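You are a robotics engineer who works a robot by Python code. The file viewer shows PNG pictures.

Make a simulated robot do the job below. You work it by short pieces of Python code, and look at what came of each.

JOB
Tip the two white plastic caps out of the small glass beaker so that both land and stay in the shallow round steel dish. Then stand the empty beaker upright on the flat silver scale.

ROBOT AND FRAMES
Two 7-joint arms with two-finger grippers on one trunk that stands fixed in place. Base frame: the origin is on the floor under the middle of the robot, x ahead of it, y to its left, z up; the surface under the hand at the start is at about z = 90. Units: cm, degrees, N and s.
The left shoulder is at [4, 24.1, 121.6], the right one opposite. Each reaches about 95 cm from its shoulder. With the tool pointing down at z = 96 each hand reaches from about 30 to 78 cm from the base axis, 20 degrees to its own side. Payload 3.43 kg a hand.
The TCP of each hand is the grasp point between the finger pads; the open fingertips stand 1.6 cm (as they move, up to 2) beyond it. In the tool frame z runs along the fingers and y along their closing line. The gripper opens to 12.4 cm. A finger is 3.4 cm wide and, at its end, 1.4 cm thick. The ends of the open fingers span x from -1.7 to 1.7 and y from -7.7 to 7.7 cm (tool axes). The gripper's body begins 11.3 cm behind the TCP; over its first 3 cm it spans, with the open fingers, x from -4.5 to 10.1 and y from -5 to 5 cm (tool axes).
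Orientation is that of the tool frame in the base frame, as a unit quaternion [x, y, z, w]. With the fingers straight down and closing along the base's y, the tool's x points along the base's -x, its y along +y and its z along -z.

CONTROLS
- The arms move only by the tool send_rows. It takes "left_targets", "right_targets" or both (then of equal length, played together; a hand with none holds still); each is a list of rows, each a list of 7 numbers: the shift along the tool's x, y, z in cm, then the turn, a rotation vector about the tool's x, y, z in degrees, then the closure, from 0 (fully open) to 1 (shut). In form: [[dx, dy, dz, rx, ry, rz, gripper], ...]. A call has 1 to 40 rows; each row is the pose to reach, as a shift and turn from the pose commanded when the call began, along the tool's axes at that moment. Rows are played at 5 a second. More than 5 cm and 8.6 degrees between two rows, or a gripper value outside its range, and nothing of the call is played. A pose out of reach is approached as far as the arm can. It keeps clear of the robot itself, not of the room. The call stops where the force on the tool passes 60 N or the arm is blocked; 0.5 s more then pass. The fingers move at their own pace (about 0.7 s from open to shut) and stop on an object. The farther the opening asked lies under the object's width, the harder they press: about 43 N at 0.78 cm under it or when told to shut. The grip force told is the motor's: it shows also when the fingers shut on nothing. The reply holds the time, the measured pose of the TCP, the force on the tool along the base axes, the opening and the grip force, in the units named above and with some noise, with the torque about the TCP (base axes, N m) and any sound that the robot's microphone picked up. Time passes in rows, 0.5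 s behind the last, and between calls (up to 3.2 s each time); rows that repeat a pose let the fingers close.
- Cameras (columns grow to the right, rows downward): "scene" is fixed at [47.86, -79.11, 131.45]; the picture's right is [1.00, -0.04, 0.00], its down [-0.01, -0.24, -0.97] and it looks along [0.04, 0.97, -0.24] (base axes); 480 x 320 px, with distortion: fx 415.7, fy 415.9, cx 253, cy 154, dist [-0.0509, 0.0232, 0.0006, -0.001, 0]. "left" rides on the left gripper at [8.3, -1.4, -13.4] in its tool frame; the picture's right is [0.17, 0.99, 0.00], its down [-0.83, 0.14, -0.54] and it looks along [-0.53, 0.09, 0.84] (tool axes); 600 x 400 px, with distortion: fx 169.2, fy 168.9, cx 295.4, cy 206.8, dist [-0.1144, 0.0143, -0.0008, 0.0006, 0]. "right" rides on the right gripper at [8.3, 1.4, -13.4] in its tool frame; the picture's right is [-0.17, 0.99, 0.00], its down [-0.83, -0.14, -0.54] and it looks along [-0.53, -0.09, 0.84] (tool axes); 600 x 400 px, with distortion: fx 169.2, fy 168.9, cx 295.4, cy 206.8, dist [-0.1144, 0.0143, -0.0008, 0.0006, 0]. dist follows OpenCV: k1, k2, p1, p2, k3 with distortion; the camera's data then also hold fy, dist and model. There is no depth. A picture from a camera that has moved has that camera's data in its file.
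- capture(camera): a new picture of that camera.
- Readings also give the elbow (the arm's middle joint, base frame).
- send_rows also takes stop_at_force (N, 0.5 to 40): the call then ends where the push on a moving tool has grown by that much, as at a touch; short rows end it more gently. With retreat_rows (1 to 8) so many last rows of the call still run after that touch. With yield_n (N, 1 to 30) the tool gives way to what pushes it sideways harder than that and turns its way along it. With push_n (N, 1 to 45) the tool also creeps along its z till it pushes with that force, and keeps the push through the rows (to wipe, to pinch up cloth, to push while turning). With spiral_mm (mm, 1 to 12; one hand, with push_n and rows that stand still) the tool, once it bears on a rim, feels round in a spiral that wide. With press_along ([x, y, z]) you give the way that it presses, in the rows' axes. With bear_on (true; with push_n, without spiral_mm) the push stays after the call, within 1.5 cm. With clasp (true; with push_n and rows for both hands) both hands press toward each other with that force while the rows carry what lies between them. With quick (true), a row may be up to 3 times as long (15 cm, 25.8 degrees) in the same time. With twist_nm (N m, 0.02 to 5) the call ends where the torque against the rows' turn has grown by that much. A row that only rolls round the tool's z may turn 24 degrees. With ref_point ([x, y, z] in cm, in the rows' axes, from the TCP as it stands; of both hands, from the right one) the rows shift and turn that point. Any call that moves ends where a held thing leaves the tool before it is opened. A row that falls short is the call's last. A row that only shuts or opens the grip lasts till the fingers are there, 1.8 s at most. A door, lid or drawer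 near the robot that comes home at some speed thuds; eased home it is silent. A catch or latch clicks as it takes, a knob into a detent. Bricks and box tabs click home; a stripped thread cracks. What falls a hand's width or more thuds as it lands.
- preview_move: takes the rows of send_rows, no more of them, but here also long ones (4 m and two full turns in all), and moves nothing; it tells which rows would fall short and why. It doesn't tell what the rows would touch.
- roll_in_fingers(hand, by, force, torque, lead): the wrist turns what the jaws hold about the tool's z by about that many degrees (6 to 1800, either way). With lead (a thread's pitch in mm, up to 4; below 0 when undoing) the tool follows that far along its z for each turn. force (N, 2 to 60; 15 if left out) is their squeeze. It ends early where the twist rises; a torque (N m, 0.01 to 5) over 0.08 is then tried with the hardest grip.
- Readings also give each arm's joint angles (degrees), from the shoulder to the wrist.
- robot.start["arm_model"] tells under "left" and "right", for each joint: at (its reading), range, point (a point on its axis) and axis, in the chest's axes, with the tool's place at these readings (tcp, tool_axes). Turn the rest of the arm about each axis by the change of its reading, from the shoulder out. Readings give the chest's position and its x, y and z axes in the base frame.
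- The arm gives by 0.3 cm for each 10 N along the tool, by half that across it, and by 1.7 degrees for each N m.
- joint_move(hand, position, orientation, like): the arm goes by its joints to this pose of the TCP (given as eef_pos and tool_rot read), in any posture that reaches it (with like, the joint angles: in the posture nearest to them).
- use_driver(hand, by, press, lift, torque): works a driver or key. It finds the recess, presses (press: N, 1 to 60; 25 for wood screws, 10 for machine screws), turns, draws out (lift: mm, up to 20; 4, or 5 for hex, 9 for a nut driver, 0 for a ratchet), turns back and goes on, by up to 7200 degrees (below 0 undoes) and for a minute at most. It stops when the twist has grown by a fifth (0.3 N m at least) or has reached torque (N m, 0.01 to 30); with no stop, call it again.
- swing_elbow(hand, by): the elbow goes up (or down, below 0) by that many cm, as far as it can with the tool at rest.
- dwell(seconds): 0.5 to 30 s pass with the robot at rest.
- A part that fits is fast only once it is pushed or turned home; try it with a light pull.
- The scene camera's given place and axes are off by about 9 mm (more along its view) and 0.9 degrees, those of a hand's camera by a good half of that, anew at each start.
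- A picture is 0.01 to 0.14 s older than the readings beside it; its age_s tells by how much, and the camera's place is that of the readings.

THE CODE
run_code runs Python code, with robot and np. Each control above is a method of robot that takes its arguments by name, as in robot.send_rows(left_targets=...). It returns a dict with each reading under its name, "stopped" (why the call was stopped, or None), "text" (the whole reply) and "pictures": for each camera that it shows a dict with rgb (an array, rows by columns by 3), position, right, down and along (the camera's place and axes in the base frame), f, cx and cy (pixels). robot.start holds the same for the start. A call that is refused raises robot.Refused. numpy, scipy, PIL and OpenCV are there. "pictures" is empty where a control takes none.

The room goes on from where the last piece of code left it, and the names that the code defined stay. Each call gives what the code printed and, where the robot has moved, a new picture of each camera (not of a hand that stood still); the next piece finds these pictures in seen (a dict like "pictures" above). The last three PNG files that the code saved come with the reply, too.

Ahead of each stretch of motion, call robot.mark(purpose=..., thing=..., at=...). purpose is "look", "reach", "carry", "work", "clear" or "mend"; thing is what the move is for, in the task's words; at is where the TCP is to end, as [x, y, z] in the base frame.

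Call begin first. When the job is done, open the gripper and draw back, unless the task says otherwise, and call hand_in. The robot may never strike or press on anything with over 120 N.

Request:
begin()

```text
The code runs in /workdir/runs/start0.
time: 0.0
left_eef_pos: [30.11, 15.89, 128.39]
left_tool_rot: [-0.063, 0.998, -0.002, -0.001]
left_wrist_force: [0.8, 0.2, 0.7]
left_wrist_torque: [0.01, 0.01, -0.01]
left_gripper_width: 12.38
left_grip_force: 0.1
left_joint angles: [129.4, 42.7, -77.0, 117.8, -95.8, 137.7, -138.7]
left_elbow: [25.88, 46.58, 140.46]
right_eef_pos: [32.82, -9.41, 129.27]
right_tool_rot: [-0.062, 0.998, 0.001, 0.0]
right_wrist_force: [-0.2, -0.1, 0.0]
right_wrist_torque: [-0.01, 0.02, 0.01]
right_gripper_width: 12.41
right_grip_force: 0.0
right_joint angles: [130.7, 32.0, -80.8, 109.4, -93.9, 131.8, -148.8]
right_elbow: [28.22, -41.19, 143.11]
chest position: [-0.02, 0.04, 121.6]
chest axes: [[1.0, 0.0, 0.0], [0.0, 1.0, 0.0], [0.0, 0.0, 1.0]]
at 0 s; pictures: scene, right, left
```

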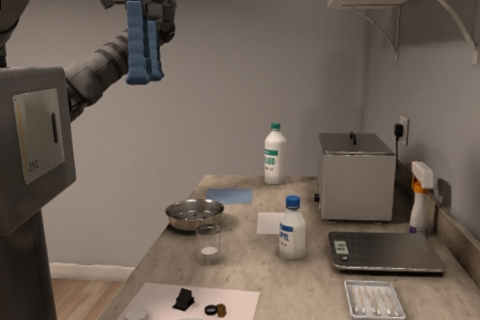

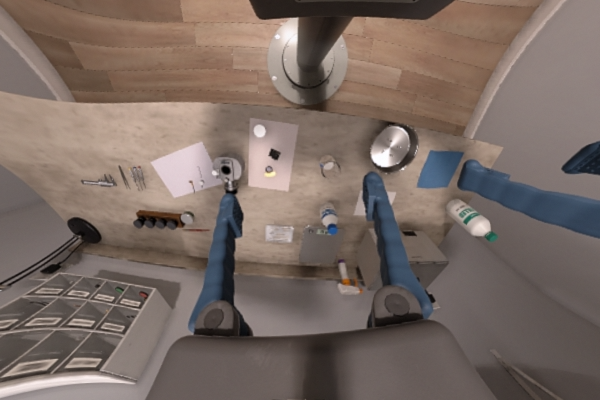

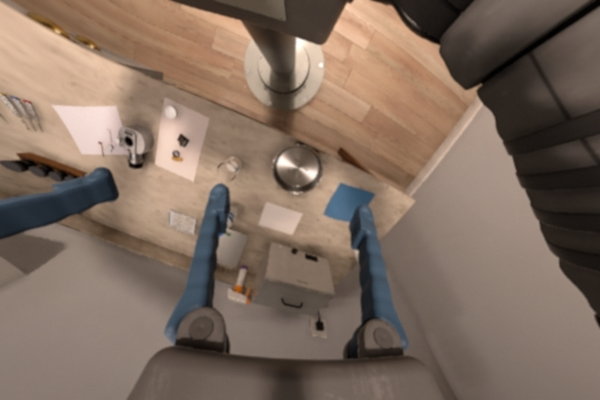

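```python
from PIL import Image
import cv2, json
print(robot.start.keys())
P=robot.start['pictures']
for k,p in P.items():
    print(k,{a:(b if a!='rgb' else b.shape) for a,b in p.items()})
print(json.dumps(robot.start['arm_model'],default=str))
def crop(p,box,s,name):
    im=Image.fromarray(p['rgb']).crop(box); im=im.resize((im.width*s,im.height*s),Image.BICUBIC); im.save(name)
crop(P['scene'],(150,170,330,290),6,'a.png')
crop(P['right'],(290,110,440,290),6,'b.png')
crop(P['left'],(190,130,340,290),6,'c.png')
```

```text
dict_keys(['stopped', 'text', 'time', 'left_eef_pos', 'left_tool_rot', 'left_wrist_force', 'left_wrist_torque', 'left_gripper_width', 'left_grip_force', 'left_joint angles', 'left_elbow', 'right_eef_pos', 'right_tool_rot', 'right_wrist_force', 'right_wrist_torque', 'right_gripper_width', 'right_grip_force', 'right_joint angles', 'right_elbow', 'chest position', 'chest axes', 'pictures', 'arm_model'])
scene {'position': array([ 47.86, -79.11, 131.45]), 'right': array([ 0.999, -0.044,  0.   ]), 'down': array([-0.0104, -0.2364, -0.9716]), 'along': array([ 0.0428,  0.9707, -0.2366]), 'f': 415.7, 'cx': 253.0, 'cy': 154.0, 'fy': 415.9, 'dist': array([-0.0509,  0.0232,  0.0006, -0.001 ,  0.    ]), 'model': 'radial', 'age_s': 0.076, 'rgb': (320, 480, 3)}
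right {'position': array([ 24.2 ,  -9.13, 142.76]), 'right': array([4.54e-02, 9.99e-01, 5.00e-04]), 'down': array([ 0.8408, -0.0385,  0.54  ]), 'along': array([ 0.5394, -0.0241, -0.8417]), 'f': 169.2, 'cx': 295.4, 'cy': 206.8, 'fy': 168.9, 'dist': array([-0.1144,  0.0143, -0.0008,  0.0006,  0.    ]), 'model': 'radial', 'age_s': 0.087, 'rgb': (400, 600, 3)}
left {'position': array([ 22.04,  13.58, 141.78]), 'right': array([-0.2875,  0.9578, -0.0014]), 'down': array([0.8076, 0.2431, 0.5374]), 'along': array([ 0.515 ,  0.1533, -0.8434]), 'f': 169.2, 'cx': 295.4, 'cy': 206.8, 'fy': 168.9, 'dist': array([-0.1144,  0.0143, -0.0008,  0.0006,  0.    ]), 'model': 'radial', 'age_s': 0.102, 'rgb': (400, 600, 3)}
{"left": {"at": [129.37, 42.74, -77.04, 117.85, -95.83, 137.69, -138.74], "range": [[-66.0, 170.0], [-23.0, 147.0], [-147.0, 147.0], [2.0, 144.0], [-164.0, 164.0], [-164.0, 164.0], [-172.0, 172.0]], "point": [[4.0, 16.83, 0.0], [4.0, 24.12, 0.0], [10.24, 31.58, 5.12], [25.95, 46.75, 18.92], [28.71, 37.46, 24.33], [30.09, 15.97, 31.27], [30.08, 15.96, 25.77]], "axis": [[0.0, -1.0, 0.0], [-0.6343, 0.0, 0.773], [-0.5678, -0.6787, -0.4659], [0.7358, -0.1647, -0.6568], [-0.0611, 0.9499, -0.3066], [0.4857, 0.7185, 0.4979], [0.0012, 0.0024, 1.0]], "slides": [false, false, false, false, false, false, false], "tcp": [30.06, 15.91, 6.77], "tool_axes": [[-0.9921, -0.1251, 0.0015], [-0.1251, 0.9921, -0.0022], [-0.0012, -0.0024, -1.0]]}, "right": {"at": [130.73, 31.99, -80.84, 109.45, -93.87, 131.77, -148.78], "range": [[-66.0, 170.0], [-23.0, 147.0], [-147.0, 147.0], [2.0, 144.0], [-164.0, 164.0], [-164.0, 164.0], [-172.0, 172.0]], "point": [[4.0, -16.84, 0.0], [4.0, -24.13, 0.0], [11.06, -29.95, 6.08], [28.45, -40.91, 21.71], [31.31, -31.32, 26.5], [32.71, -9.47, 32.18], [32.71, -9.45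, 26.68]], "axis": [[0.0, -1.0, 0.0], [0.6525, 0.0, -0.7578], [0.6427, -0.5298, 0.5534], [-0.7081, -0.135, 0.6931], [0.0619, 0.9659, 0.2513], [-0.5354, 0.6818, -0.4985], [-0.0006, 0.0021, -1.0]], "slides": [false, false, false, false, false, false, false], "tcp": [32.7, -9.42, 7.68], "tool_axes": [[-0.9926, -0.1211, 0.0003], [-0.1211, 0.9926, 0.0021], [-0.0006, 0.0021, -1.0]]}}
at 0 s; pictures: a.png, b.png, c.png
```

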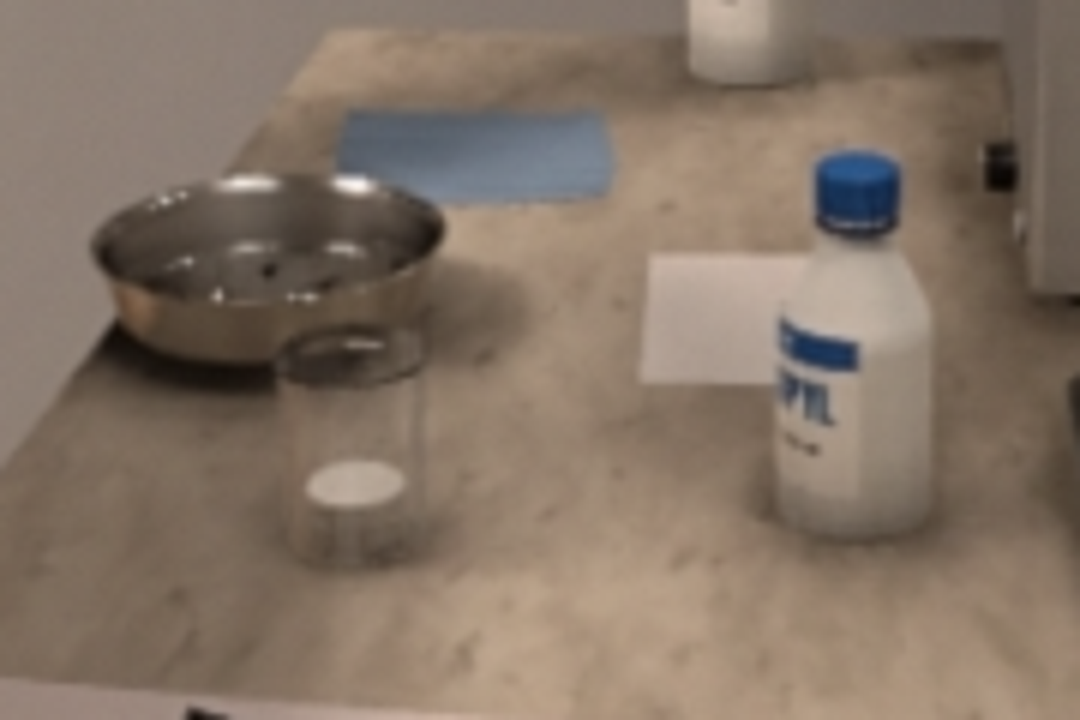

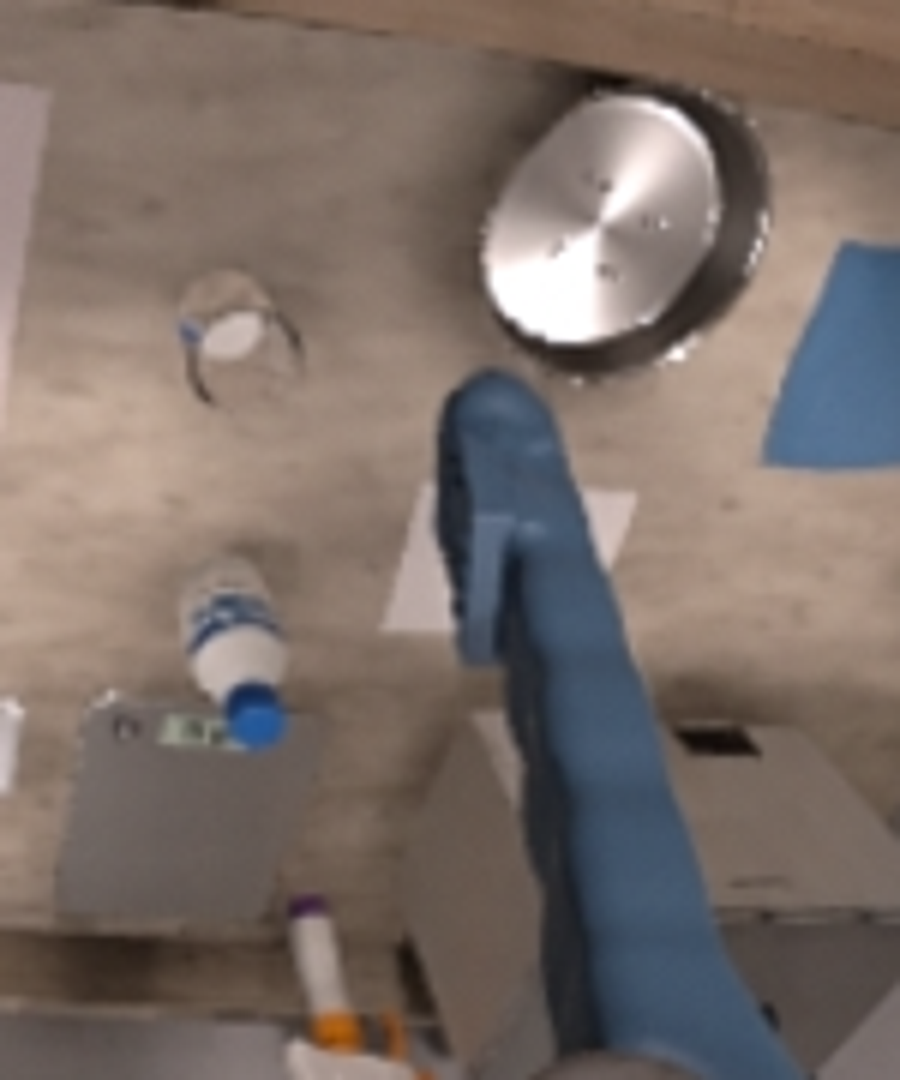

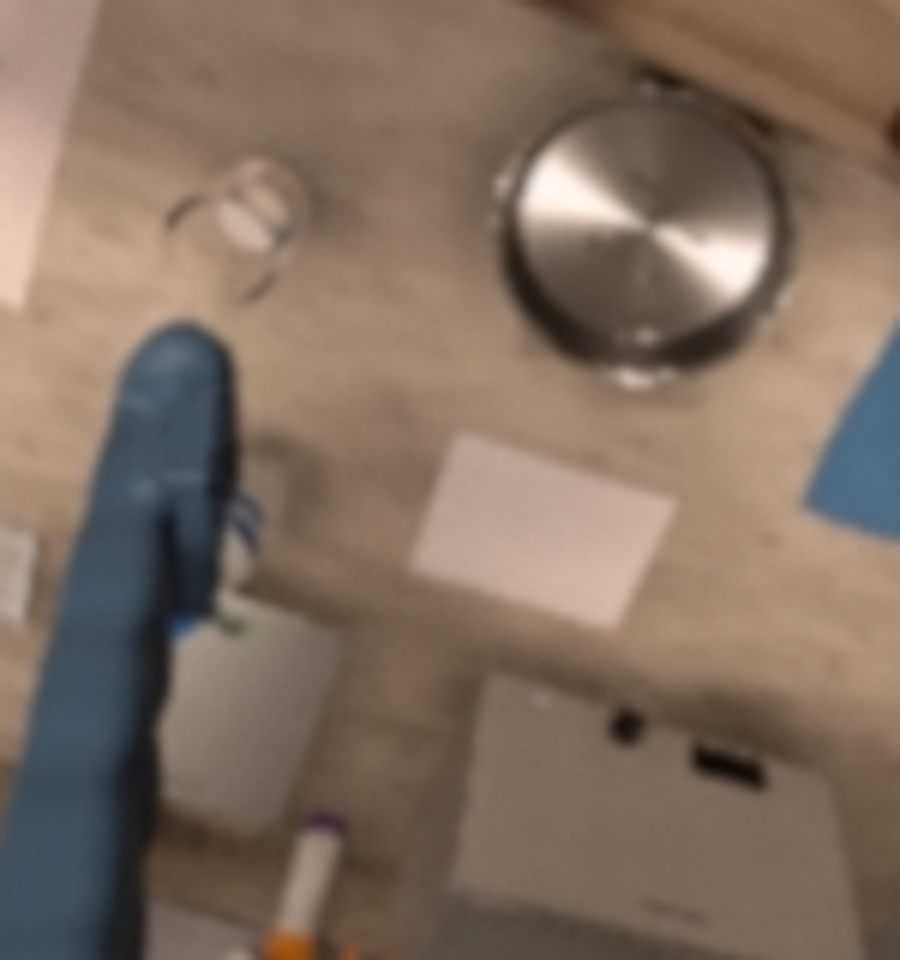

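```python
from scipy.spatial.transform import Rotation as Rot
def ray(p,uv):
    K=np.array([[p['f'],0,p['cx']],[0,p['fy'],p['cy']],[0,0,1]])
    n=cv2.undistortPointsIter(np.array([[uv]],float),K,np.array(p['dist']),None,None,(cv2.TERM_CRITERIA_COUNT|cv2.TERM_CRITERIA_EPS,100,1e-9))[0,0]
    d=n[0]*p['right']+n[1]*p['down']+p['along']
    return np.array(p['position']),d/np.linalg.norm(d)
def onz(p,uv,z):
    o,d=ray(p,uv); return o+d*(z-o[2])/d[2]
def tri(*L):
    A=np.zeros((3,3));b=np.zeros(3);rs=[]
    for p,uv in L:
        o,d=ray(p,uv);M=np.eye(3)-np.outer(d,d);A+=M;b+=M@o;rs.append((o,M))
    x=np.linalg.solve(A,b)
    return x.round(2),[round(float(np.linalg.norm(M@(x-o))),2) for o,M in rs]
def proj(p,X):
    X=np.atleast_2d(X)-p['position']
    c=np.stack([X@p['right'],X@p['down'],X@p['along']],1)
    K=np.array([[p['f'],0,p['cx']],[0,p['fy'],p['cy']],[0,0,1]])
    return cv2.projectPoints(c,np.zeros(3),np.zeros(3),K,np.array(p['dist']))[0][:,0]
S,R_,L_=P['scene'],P['right'],P['left']
s=lambda x,y:(150+x/6-.5,170+y/6-.5)
r=lambda x,y:(290+x/6-.5,110+y/6-.5)
l=lambda x,y:(190+x/6-.5,130+y/6-.5)
print('cap top',tri((S,s(355,484)),(R_,r(233,335)),(L_,l(247,222))))
print('paper c1',tri((S,s(641,382)),(L_,l(458,432))), tri((S,s(650,255)),(L_,l(677,498)),(R_,r(636,492))))
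print('paper c3',tri((R_,r(384,630)),(L_,l(411,568))))
print('bottle cap',tri((S,s(858,168)),(R_,r(258,722))))
print('dish bottom centre',tri((R_,r(603,225)),(L_,l(650,232))))
print('dish rim centre',tri((S,s(268,240)),(R_,r(628,233)),(L_,l(645,235))))
print('blue cloth', tri((S,s(609,194)),(R_,r(764,464)),(L_,l(806,503))))
print('beaker bottom',tri((S,s(355,540)),(R_,r(225,308)),(L_,l(262,195))))
print('beaker top',tri((S,s(351,354)),(R_,r(245,365)),(L_,l(222,250))))
crop(S,(310,200,470,320),6,'a.png')
crop(R_,(260,200,380,300),8,'b.png')
```

```text
cap top (array([42.53, -0.23, 92.4 ]), [0.58, 0.92, 1.25])
paper c1 (array([53.36, 12.09, 90.37]), [0.83, 0.83]) (array([53.99, 26.11, 90.  ]), [0.37, 1.12, 0.84])
paper c3 (array([62.19, 11.21, 92.39]), [1.11, 1.11])
bottle cap (array([ 59.34,   0.96, 102.53]), [0.21, 0.21])
dish bottom centre (array([37.37, 18.95, 92.88]), [1.07, 1.07])
dish rim centre (array([37.44, 19.16, 93.66]), [0.28, 1.0, 0.99])
blue cloth (array([52.3 , 34.02, 89.96]), [0.26, 0.86, 0.96])
beaker bottom (array([42.07, -0.25, 90.08]), [0.28, 1.1, 1.08])
beaker top (array([42.4 , -0.14, 96.99]), [0.38, 0.75, 1.04])
at 0 s; pictures: a.png, b.png
```

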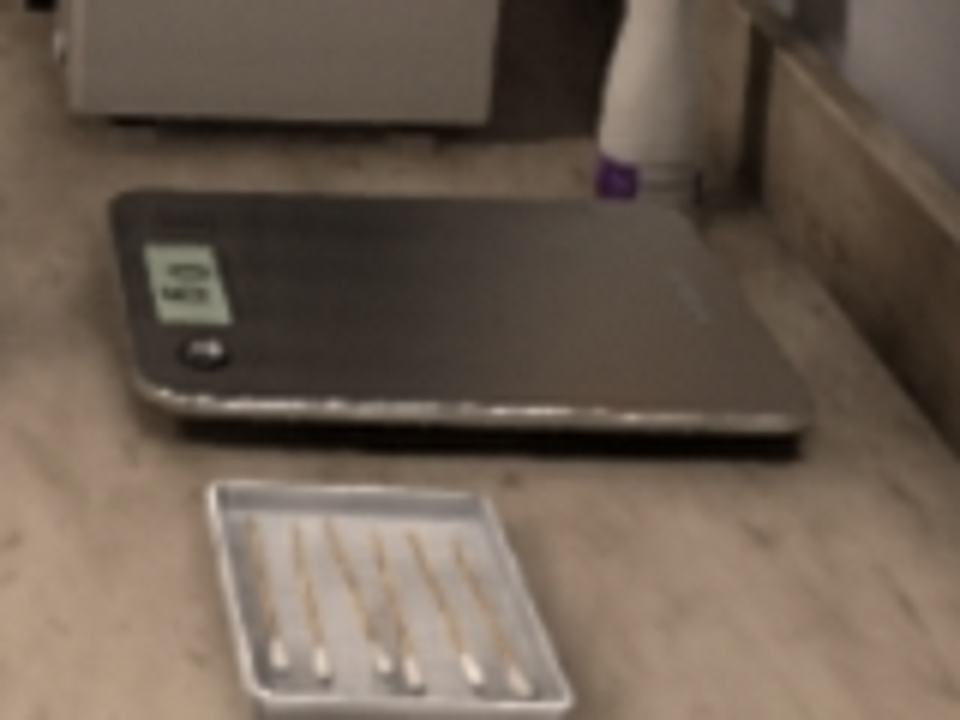

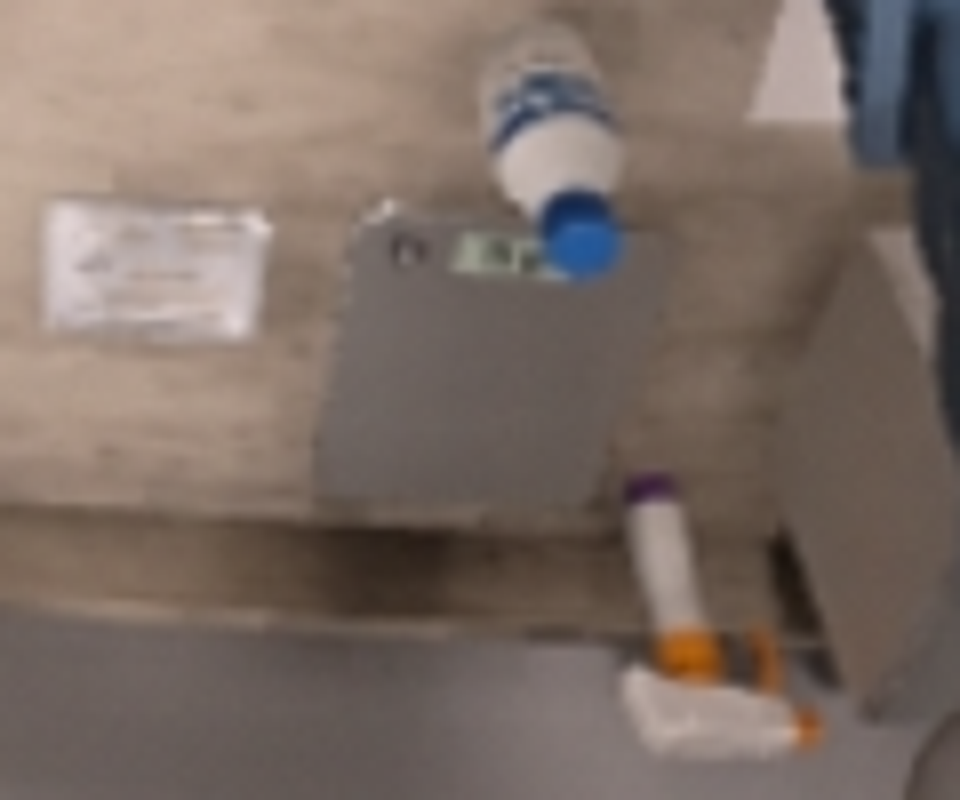

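```python
def avg(cam,n=6):
    ps=[robot.capture(camera=cam)['pictures'][cam] for _ in range(n)]
    p=dict(ps[-1]); p['rgb']=np.mean([q['rgb'].astype(float) for q in ps],0).round().astype(np.uint8)
    for k in ['position','right','down','along']: p[k]=np.mean([q[k] for q in ps],0)
    return p
S0=avg('scene');R0=avg('right');L0=avg('left',3)
crop(S0,(0,0,480,320),3,'a.png')
crop(R0,(130,90,520,310),4,'b.png')
crop(L0,(40,80,430,330),4,'c.png')
print(R0['position'],R0['along'],L0['position'],L0['along'])
```

```text
[ 24.2   -9.13 142.76] [ 0.5394 -0.0241 -0.8417] [ 22.04  13.58 141.78] [ 0.515   0.1533 -0.8434]
at 0 s; pictures: a.png, b.png, c.png
```

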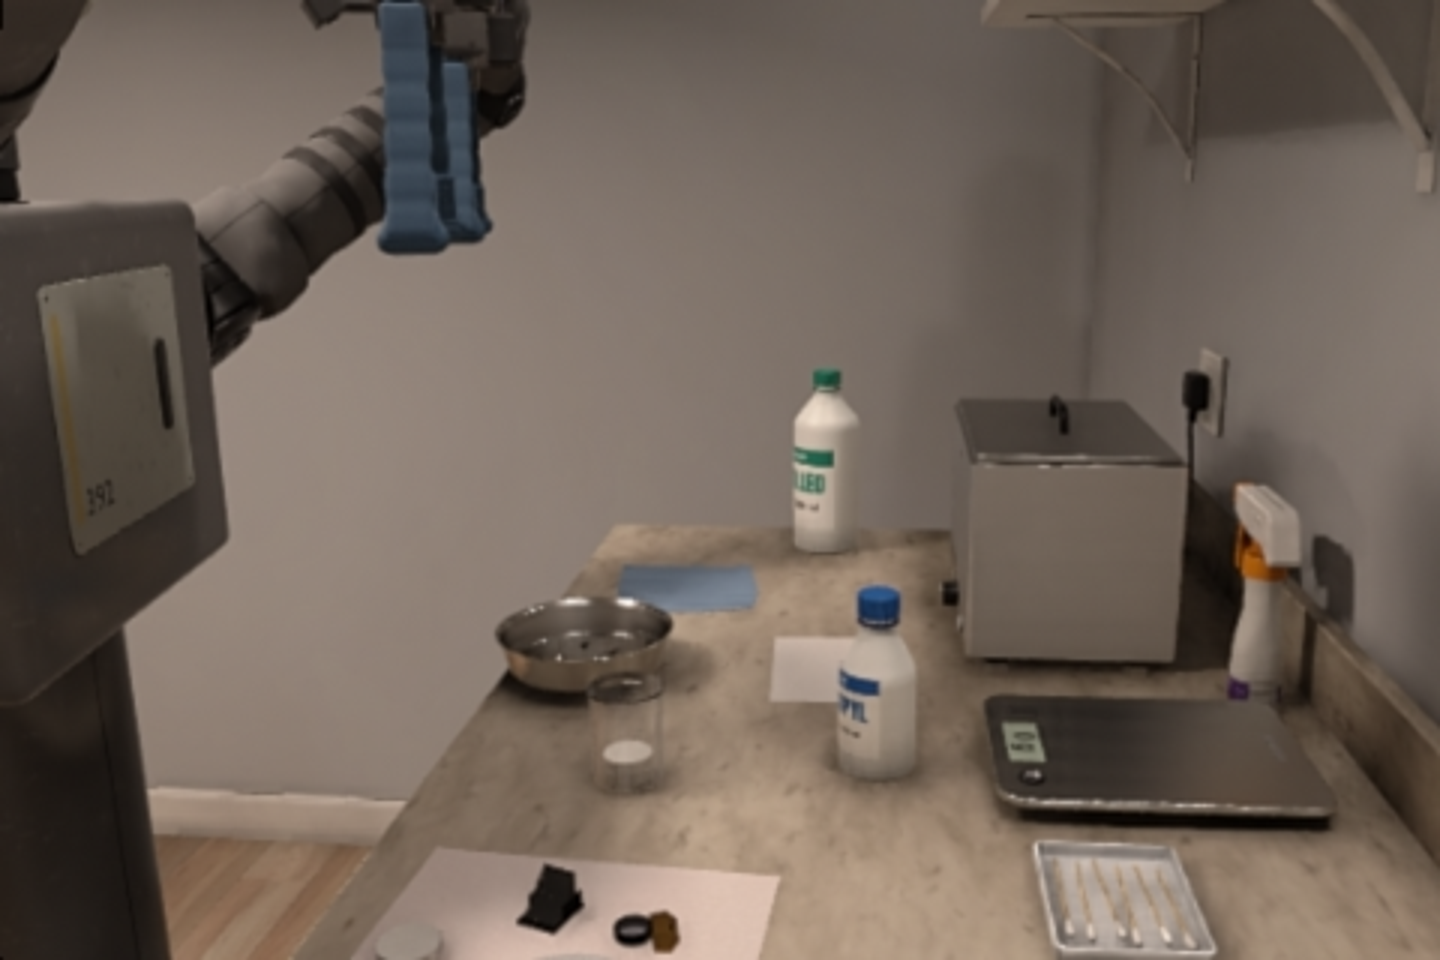

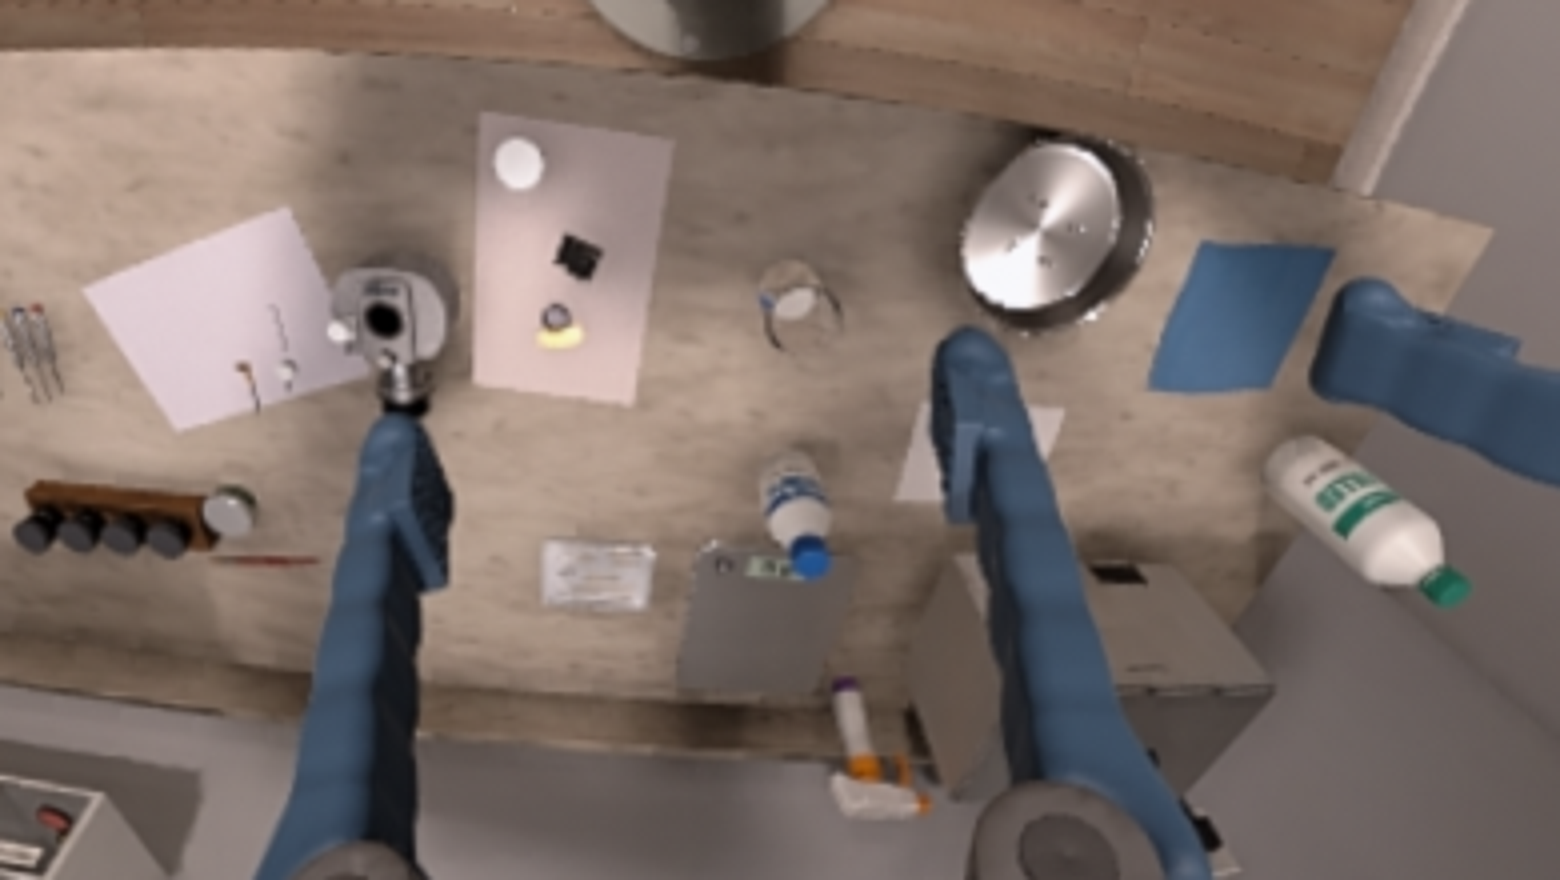

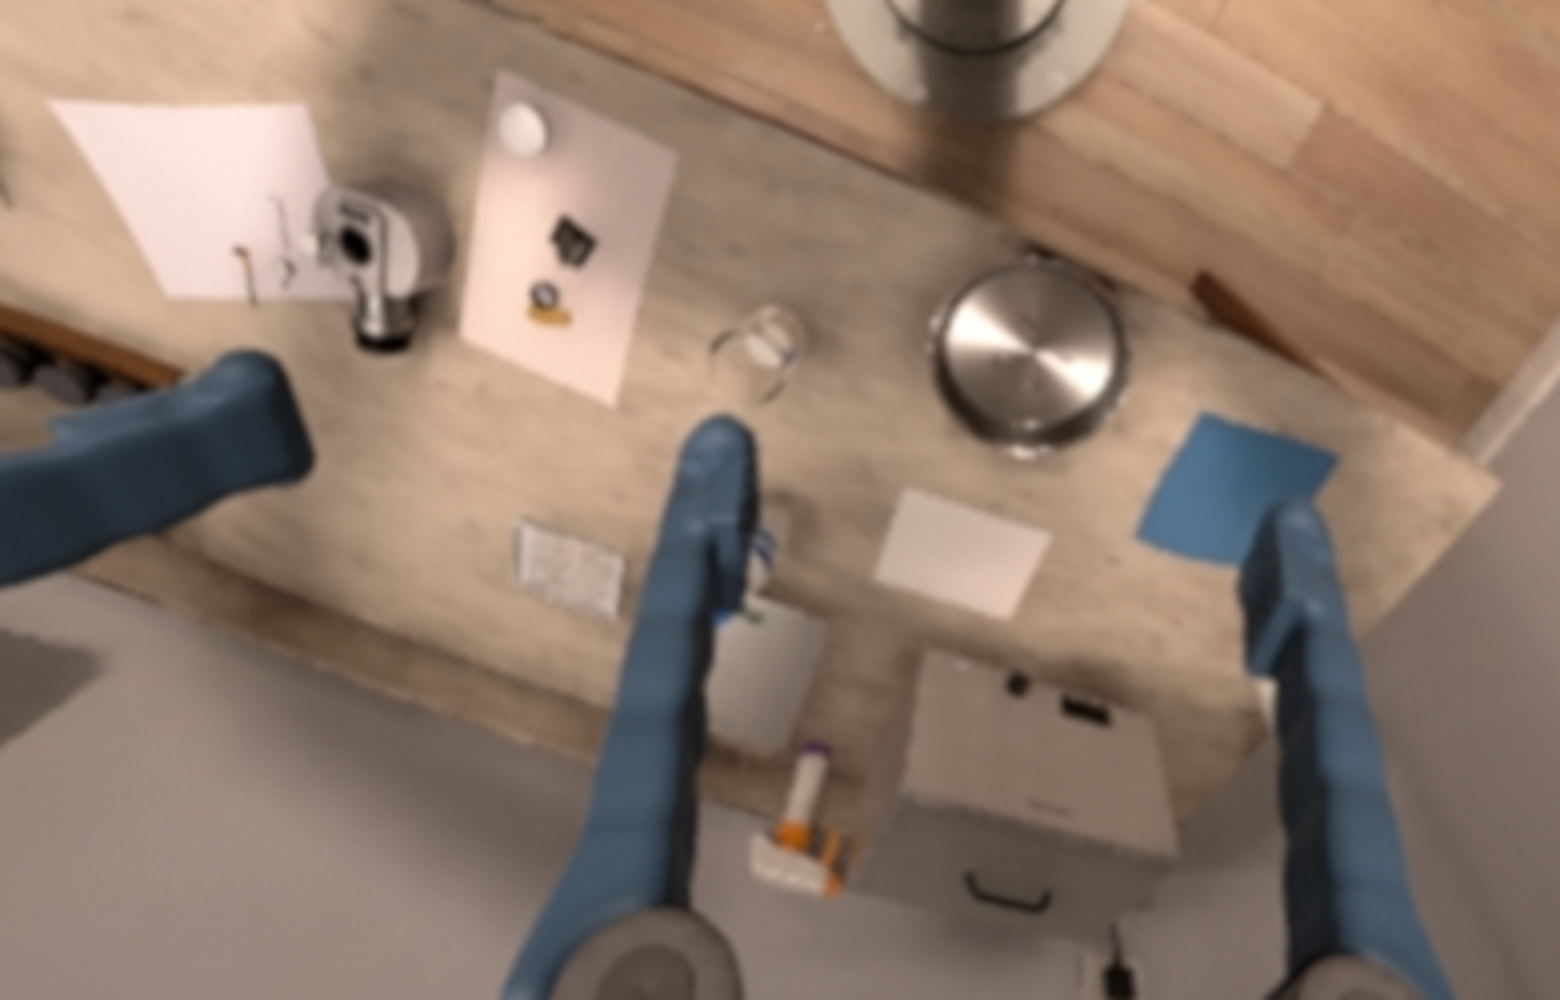

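```python
from scipy.optimize import least_squares
s3=lambda x,y:(x/3-.5,y/3-.5); r4=lambda x,y:(130+x/4-.5,90+y/4-.5); l4=lambda x,y:(40+x/4-.5,80+y/4-.5)
F=[ # S,R,L, on table
((437,848),(676,141),(680,155),1),((779,877),(634,405),(613,407),1),(None,(481,112),(499,69),1),(None,(473,382),(460,338),1),
((771,701),None,(905,488),1),((775,637),(1064,408),(1051,532),1),(None,(894,499),(873,579),1),
(None,(1202,241),(1203,411),1),((623,565),(1336,248),(1340,457),1),((756,607),(1148,389),(1136,537),1),((752,567),(1272,387),None,1),
((613,525),(1493,229),(1502,484),1),(None,(84,291),(47,99),1),(None,(289,207),(305,103),1),(None,(178,432),(168,296),1),
((879,595),(812,561),None,0),((827,373),(1452,590),None,0),((1033,775),(724,564),None,0),((970,461),None,(903,795),0),((957,401),(1274,688),(1177,857),0),
((408,940),(518,164),(521,130),0),((633,926),(556,318),(544,295),0)]
cams=[S0,R0,L0];cv=[s3,r4,l4]
def adj(p,d):
    q=dict(p);Rm=Rot.from_rotvec(np.radians(d[3:])).as_matrix()
    q['position']=p['position']+d[:3]
    for k in['right','down','along']:q[k]=Rm@p[k]
    return q
X0=[tri(*[(cams[i],cv[i](*f[i])) for i in range(3) if f[i]])[0] for f in F]
def res(v):
    cs=[adj(cams[i],v[6*i:6*i+6]) for i in range(3)];zt=v[18];X=v[19:].reshape(-1,3);o=[]
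    for f,x in zip(F,X):
        for i in range(3):
            if f[i]: o+=list((proj(cs[i],x)[0]-cv[i](*f[i]))/0.5)
        if f[3]: o.append((x[2]-zt)/0.1)
    o+=list(v[0:3]/0.7)+list(v[3:6]/0.6)+list(v[6:9]/.35)+list(v[9:12]/.35)+list(v[12:15]/.35)+list(v[15:18]/.35)+[(zt-90)/0.7]
    return np.array(o)
sol=least_squares(res,np.r_[np.zeros(18),90,np.ravel(X0)])
v=sol.x;print(v[:18].reshape(3,6).round(2),v[18],sol.cost);print(v[19:].reshape(-1,3).round(1));print(sol.fun.round(1))
S1,R1,L1=[adj(cams[i],v[6*i:6*i+6]) for i in range(3)]
print('cap top',tri((S1,s(355,484)),(R1,r(233,335)),(L1,l(247,222))))
print('dish bottom centre',tri((R1,r(603,225)),(L1,l(650,232))))
print('dish rim centre',tri((S1,s(268,240)),(R1,r(628,233)),(L1,l(645,235))))
print('beaker bottom',tri((S1,s(355,540)),(R1,r(225,308)),(L1,l(262,195))))
print('beaker top',tri((S1,s(351,354)),(R1,r(245,365)),(L1,l(222,250))))
crop(S0,(185,215,235,275),16,'a.png');crop(R0,(310,145,350,190),20,'b.png')
```

```text
[[ 0.23 -0.21  0.17  0.4   0.41 -0.11]
 [ 0.37  0.02  0.15  0.03 -0.57 -0.14]
 [-0.42  0.03 -0.32  0.22  0.55 -0.04]] 90.53093466289694 20.15211354756678
[[ 30.8  -8.5  90.5]
 [ 52.  -13.   90.6]
 [ 28.  -22.1  90.5]
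 [ 49.2 -26.7  90.5]
 [ 52.9  12.4  90.5]
 [ 53.9  26.1  90.5]
 [ 63.6  11.4  90.5]
 [ 38.7  34.4  90.5]
 [ 39.   47.9  90.6]
 [ 52.4  33.9  90.5]
 [ 52.6  47.3  90.5]
 [ 36.9  64.5  90.5]
 [ 38.  -59.7  90.5]
 [ 33.3 -38.4  90.5]
 [ 52.4 -56.5  90.5]
 [ 59.6   0.8 103.3]
 [ 61.2  53.9 110. ]
 [ 69.2  -5.2  92.6]
 [ 69.5  18.1 108.6]
 [ 73.4  43.8 108.5]
 [ 31.6 -19.8  91.6]
 [ 43.5 -18.5  91.2]]
[ 0.3 -0.2 -0.4 -0.   0.2 -0.4 -0.1  0.5 -0.1 -0.6 -0.2  0.8 -0.7  0.4
  0.1  0.  -0.1 -0.  -0.   0.   0.6  0.2 -0.6  0.   0.2 -0.1  0.  -0.4
  0.  -0.1  0.5  0.4 -0.5 -0.4  0.8  0.1  0.1  0.6  0.1 -0.6 -0.  -0.
  0.1  0.1 -0.1  0.   0.5  0.5 -0.3 -0.   0.6 -0.3  0.4 -1.2  1.  -0.1
  0.3  0.1  1.6  0.1 -0.6 -0.8 -0.4  0.6 -0.5  0.7 -0.9  0.2 -0.5 -0.4
 -0.5 -0.2  0.1 -0.5 -0.2  0.5 -0.  -0.1 -0.3  0.   0.3  0.   0.3 -0.1
 -0.3  0.1 -0.1 -0.1  0.1  0.   0.2 -0.   0.   0.   0.  -0.3  0.3  0.2
  0.8  0.9 -1.4  0.2 -2.1 -0.5  0.8 -0.  -0.5 -0.2  1.6 -0.1  0.   0.2
 -0.  -0.1  0.2 -0.3  0.2  0.4  0.2 -0.3  0.4  0.3 -0.3  0.2  0.7  0.7
 -0.2  1.1  0.1  0.4  0.1 -1.6 -0.4 -1.2  0.1 -0.9  0.6  1.6 -0.1  0.8]
cap top (array([ 4.245e+01, -3.000e-02,  9.279e+01]), [0.27, 0.31, 0.19])
dish bottom centre (array([37.76, 19.49, 91.55]), [0.12, 0.12])
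dish rim centre (array([37.38, 19.16, 94.29]), [0.22, 0.15, 0.23])
beaker bottom (array([ 4.198e+01, -3.000e-02,  9.048e+01]), [0.2, 0.23, 0.26])
beaker top (array([4.233e+01, 5.000e-02, 9.737e+01]), [0.05, 0.13, 0.08])
at 0 s; pictures: a.png, b.png
```

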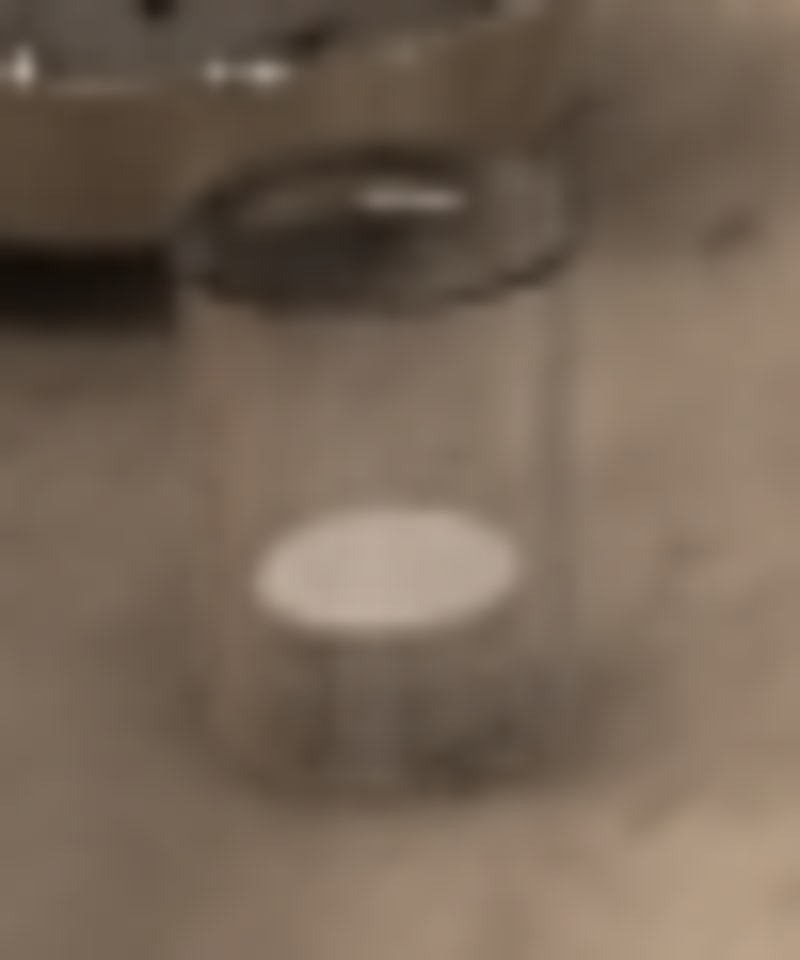

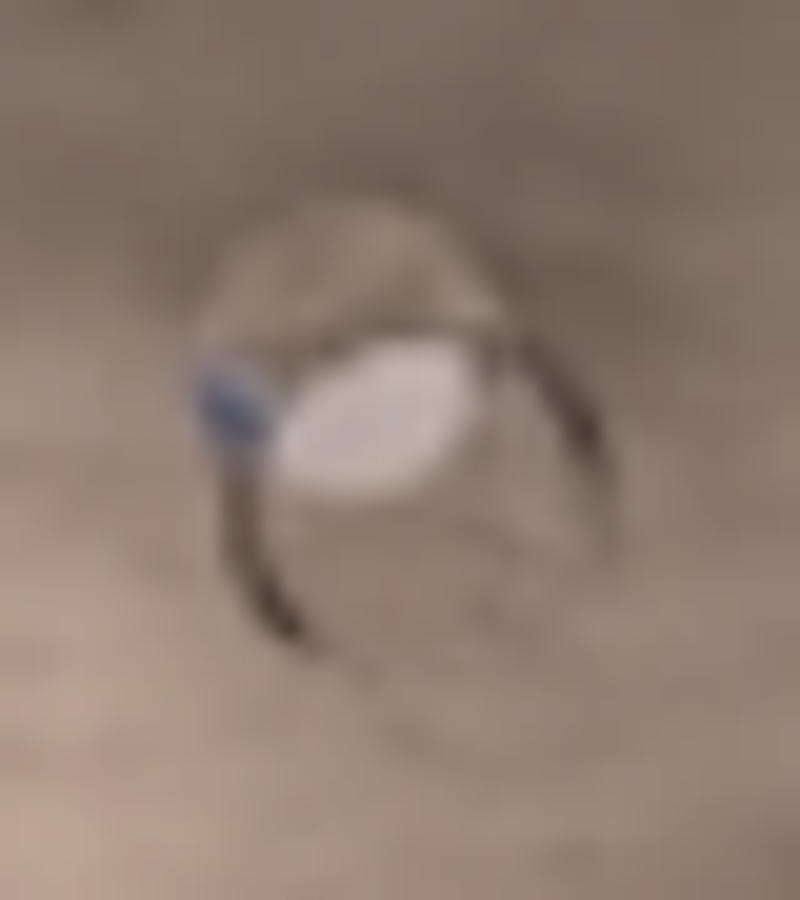

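```python
np.set_printoptions(suppress=True,precision=2,linewidth=160)
sc=lambda x,y:(310+x/6-.5,200+y/6-.5); rc=lambda x,y:(260+x/8-.5,200+y/8-.5)
for a,b in [((108,190),(682,230)),((680,205),(592,508)),((820,420),(310,497)),((138,402),(360,210))]:
    print('scale',tri((S1,sc(*a)),(R1,rc(*b))),onz(S1,sc(*a),92.5))
print('stake top',tri((R1,r4(383,320)),(L1,l4(355,245))), tri((R1,r4(405,395)),(L1,l4(385,335))))
print('spray top',tri((S1,s3(1280,510)),(R1,r4(845,805))))
for uv in [(91,245),(446,228),(270,173),(265,303)]: print('dish rim',onz(S1,s(*uv),94.3))
for uv in [(100,48),(500,58),(750,82),(1000,117),(1300,183)]: print('edge',onz(R1,r4(*uv),90.5))
def ori(az,pitch,roll=0):
    a,p=np.radians([az,pitch])
    z=np.array([np.cos(a)*np.cos(p),np.sin(a)*np.cos(p),-np.sin(p)])
    x=np.array([np.cos(a)*np.sin(p),np.sin(a)*np.sin(p),np.cos(p)])
    return Rot.from_matrix(np.c_[x,np.cross(z,x),z])*Rot.from_euler('z',roll,degrees=True)
cur=[np.array(robot.start['right_eef_pos']),Rot.from_quat(robot.start['right_tool_rot'])]
def rows(poses,base=None):
    p0,r0=base or cur
    return [[*map(float,r0.inv().apply(np.array(p)-p0)),*map(float,(r0.inv()*q).as_rotvec(degrees=True)),float(g)] for p,q,g in poses]
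AM=robot.start['arm_model']['right'];CH=np.array(robot.start['chest position'])
def fk(q,AM=AM):
    Rm=Rot.identity();t=np.zeros(3);pts=[]
    for i in range(7):
        pt=np.array(AM['point'][i]);pts.append(Rm.apply(pt)+t+CH)
        Ri=Rot.from_rotvec(np.array(AM['axis'][i])*np.radians(q[i]-AM['at'][i]))
        t=t+Rm.apply(pt-Ri.apply(pt));Rm=Rm*Ri
    return Rm.apply(AM['tcp'])+t+CH,Rm*Rot.from_matrix(np.array(AM['tool_axes']).T),np.array(pts)
rg=np.array(AM['range'])
def ik(p,Rt,q0,w=0.01):
    def f(q):
        a,b,_=fk(q);return np.r_[a-p,(b.inv()*Rt).as_rotvec(degrees=True)*.5,w*(q-q0)]
    o=least_squares(f,np.clip(q0,rg[:,0]+1.1,rg[:,1]-1.1),bounds=(rg[:,0]+1,rg[:,1]-1));return o.x,np.linalg.norm(o.fun[:6])
from scipy.spatial.transform import Slerp
def seg(a,b,n,g=0):
    sl=Slerp([0,1],Rot.concatenate([a[1],b[1]]))
    return [(np.array(a[0])+(np.array(b[0])-a[0])*t,sl(t),g) for t in np.arange(1,n+1)/n]
B=np.array([42.3,0,94.1])
for sg in (1,-1):
    G=ori(45,28);pre=B-G.apply([0,0,9])
    path=seg(cur,(pre,G),10)+[(B,G,0),(B+[0,0,6],G,0)]+[(np.array([40,20,100.]),ori(45,28,sg*x),0) for x in range(30,181,30)]+[(np.array([40,20,100.]),ori(45,28,sg*x),0) for x in (120,60,0)]+[(np.array([60,-10,110.]),G,0),(np.array([77,0,96.]),G,0)]
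    print(robot.preview_move(right_targets=rows(path))['text'])
    q=np.array(AM['at'])
    for p,Q,g in path:
        q,e=ik(p,Q,q);print(p,q.round(),round(e,2),fk(q)[2][3].round())
```

```text
scale (array([68.92,  8.41, 92.28]), [0.07, 0.07]) [68.88  8.02 92.5 ]
scale (array([90.38,  5.76, 92.15]), [0.02, 0.02]) [90.04  5.05 92.5 ]
scale (array([ 87.55, -10.77,  92.5 ]), [0.17, 0.17]) [ 87.31 -11.03  92.5 ]
scale (array([66.54, -7.55, 92.21]), [0.15, 0.15]) [66.24 -8.29 92.5 ]
stake top (array([ 41.3 , -30.92,  95.39]), [0.02, 0.02]) (array([ 49.31, -32.06,  92.57]), [0.29, 0.29])
spray top (array([ 89.77,   6.1 , 106.96]), [0.29, 0.29])
dish rim [30.27 19.06 94.3 ]
dish rim [44.99 20.15 94.3 ]
dish rim [36.91 27.64 94.3 ]
dish rim [38.1  12.31 94.3 ]
edge [ 20.32 -49.89  90.5 ]
edge [ 24.59 -20.29  90.5 ]
edge [27.08 -3.17 90.5 ]
edge [29.62 15.07 90.5 ]
edge [33.79 42.   90.5 ]
right hand would fall short: row 7, 8, 9, 10, 11, 12, 13, 14, 15, 16, 17, 18, 19, 20, 21, 22 (row 7: joint 4 at its end (1 is at the shoulder); short by 2.9 cm and 14.0 degrees; another posture of the arm reaches the last pose)
[ 33.21  -9.03 126.18] [ 123.   36.  -77.  114.  -91.  123. -130.] 0.01 [ 30. -43. 139.]
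[ 33.59  -8.65 123.08] [ 115.   41.  -73.  119.  -89.  114. -113.] 0.01 [ 30. -46. 135.]
[ 33.98  -8.27 119.99] [107.  47. -70. 125. -88. 103. -96.] 0.01 [ 30. -49. 131.]
[ 34.36  -7.89 116.89] [100.  52. -69. 131. -89.  92. -79.] 0.01 [ 28. -51. 127.]
[ 34.75  -7.51 113.8 ] [ 92.  58. -68. 137. -93.  80. -63.] 0.01 [ 26. -54. 124.]
[ 35.14  -7.14 110.7 ] [  84.   63.  -68.  143. -100.   68.  -45.] 0.2 [ 23. -55. 121.]
[ 35.52  -6.76 107.61] [  76.   64.  -70.  143. -107.   59.  -32.] 2.55 [ 22. -56. 118.]
[ 35.91  -6.38 104.51] [  67.   66.  -72.  143. -119.   49.  -15.] 4.52 [ 21. -56. 116.]
[ 36.29  -6.   101.42] [  52.   64.  -69.  143. -141.   43.    7.] 5.88 [ 19. -56. 111.]
[36.68 -5.62 98.33] [  15.   52.  -43.  143. -163.   52.   10.] 6.29 [ 12. -52.  99.]
[42.3  0.  94.1] [   4.   29.  -29.  138. -163.   68.  -18.] 3.88 [  9. -40.  89.]
[ 42.3   0.  100.1] [  31.   43.  -47.  143. -163.   71.    8.] 3.81 [ 21. -47.  98.]
[ 40.  20. 100.] [ 134.  -20. -124.  123. -163.   62.  152.] 4.79 [ 29.  -9. 144.]
[ 40.  20. 100.] [ 127.  -14. -121.  123. -163.   65.  171.] 4.91 [ 33. -12. 141.]
[ 40.  20. 100.] [ 108.   -0. -110.  122. -163.   72.  171.] 5.89 [ 39. -21. 132.]
[ 40.  20. 100.] [  86.   10.  -93.  121. -163.   76.  171.] 7.59 [ 40. -27. 119.]
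[ 40.  20. 100.] [  61.   15.  -73.  121. -163.   77.  171.] 9.66 [ 36. -31. 105.]
[ 40.  20. 100.] [  32.   12.  -52.  121. -163.   73.  171.] 11.55 [ 25. -29.  92.]
[ 40.  20. 100.] [  86.   10.  -93.  121. -163.   76.  171.] 7.59 [ 40. -27. 119.]
[ 40.  20. 100.] [ 127.  -14. -121.  123. -163.   65.  171.] 4.91 [ 33. -12. 141.]
[ 40.  20. 100.] [ 136.  -22. -125.  123. -163.   61.  125.] 4.77 [ 28.  -8. 144.]
[ 60. -10. 110.] [ 128.   46. -138.  119. -163.   14.   87.] 0.03 [ 27. -49. 136.]
[77.  0. 96.] [  94.   21. -122.   73. -163.    2.   87.] 0.03 [ 39. -35. 122.]
right hand would fall short: row 7, 8, 9, 10, 11, 12, 13, 14, 15, 16, 17, 18, 19, 20, 21, 22 (row 7: joint 4 at its end (1 is at the shoulder); short by 2.9 cm and 14.0 degrees; another posture of the arm reaches the last pose)
[ 33.21  -9.03 126.18] [ 123.   36.  -77.  114.  -91.  123. -130.] 0.01 [ 30. -43. 139.]
[ 33.59  -8.65 123.08] [ 115.   41.  -73.  119.  -89.  114. -113.] 0.01 [ 30. -46. 135.]
[ 33.98  -8.27 119.99] [107.  47. -70. 125. -88. 103. -96.] 0.01 [ 30. -49. 131.]
[ 34.36  -7.89 116.89] [100.  52. -69. 131. -89.  92. -79.] 0.01 [ 28. -51. 127.]
[ 34.75  -7.51 113.8 ] [ 92.  58. -68. 137. -93.  80. -63.] 0.01 [ 26. -54. 124.]
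[ 35.14  -7.14 110.7 ] [  84.   63.  -68.  143. -100.   68.  -45.] 0.2 [ 23. -55. 121.]
[ 35.52  -6.76 107.61] [  76.   64.  -70.  143. -107.   59.  -32.] 2.55 [ 22. -56. 118.]
[ 35.91  -6.38 104.51] [  67.   66.  -72.  143. -119.   49.  -15.] 4.52 [ 21. -56. 116.]
[ 36.29  -6.   101.42] [  52.   64.  -69.  143. -141.   43.    7.] 5.88 [ 19. -56. 111.]
[36.68 -5.62 98.33] [  15.   52.  -43.  143. -163.   52.   10.] 6.29 [ 12. -52.  99.]
[42.3  0.  94.1] [   4.   29.  -29.  138. -163.   68.  -18.] 3.88 [  9. -40.  89.]
[ 42.3   0.  100.1] [  31.   43.  -47.  143. -163.   71.    8.] 3.81 [ 21. -47.  98.]
[ 40.  20. 100.] [ 135.  -21. -124.  123. -163.   62.   93.] 4.78 [ 29.  -9. 144.]
[ 40.  20. 100.] [ 136.  -22. -125.  123. -163.   61.   65.] 4.77 [ 28.  -8. 144.]
[ 40.  20. 100.] [ 136.  -22. -125.  123. -163.   61.   35.] 4.77 [ 28.  -8. 144.]
[ 40.  20. 100.] [ 136.  -22. -125.  123. -163.   61.    5.] 4.77 [ 28.  -8. 144.]
[ 40.  20. 100.] [ 136.  -22. -125.  123. -163.   61.  -25.] 4.77 [ 28.  -8. 144.]
[ 40.  20. 100.] [ 136.  -22. -125.  123. -163.   61.  -55.] 4.77 [ 28.  -8. 144.]
[ 40.  20. 100.] [ 136.  -22. -125.  123. -163.   61.    5.] 4.77 [ 28.  -8. 144.]
[ 40.  20. 100.] [ 136.  -22. -125.  123. -163.   61.   65.] 4.77 [ 28.  -8. 144.]
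[ 40.  20. 100.] [ 136.  -22. -125.  123. -163.   61.  125.] 4.77 [ 28.  -8. 144.]
[ 60. -10. 110.] [ 128.   46. -138.  119. -163.   14.   87.] 0.03 [ 27. -49. 136.]
[77.  0. 96.] [  94.   21. -122.   73. -163.    2.   87.] 0.03 [ 39. -35. 122.]
at 0 s; pictures: scene
```

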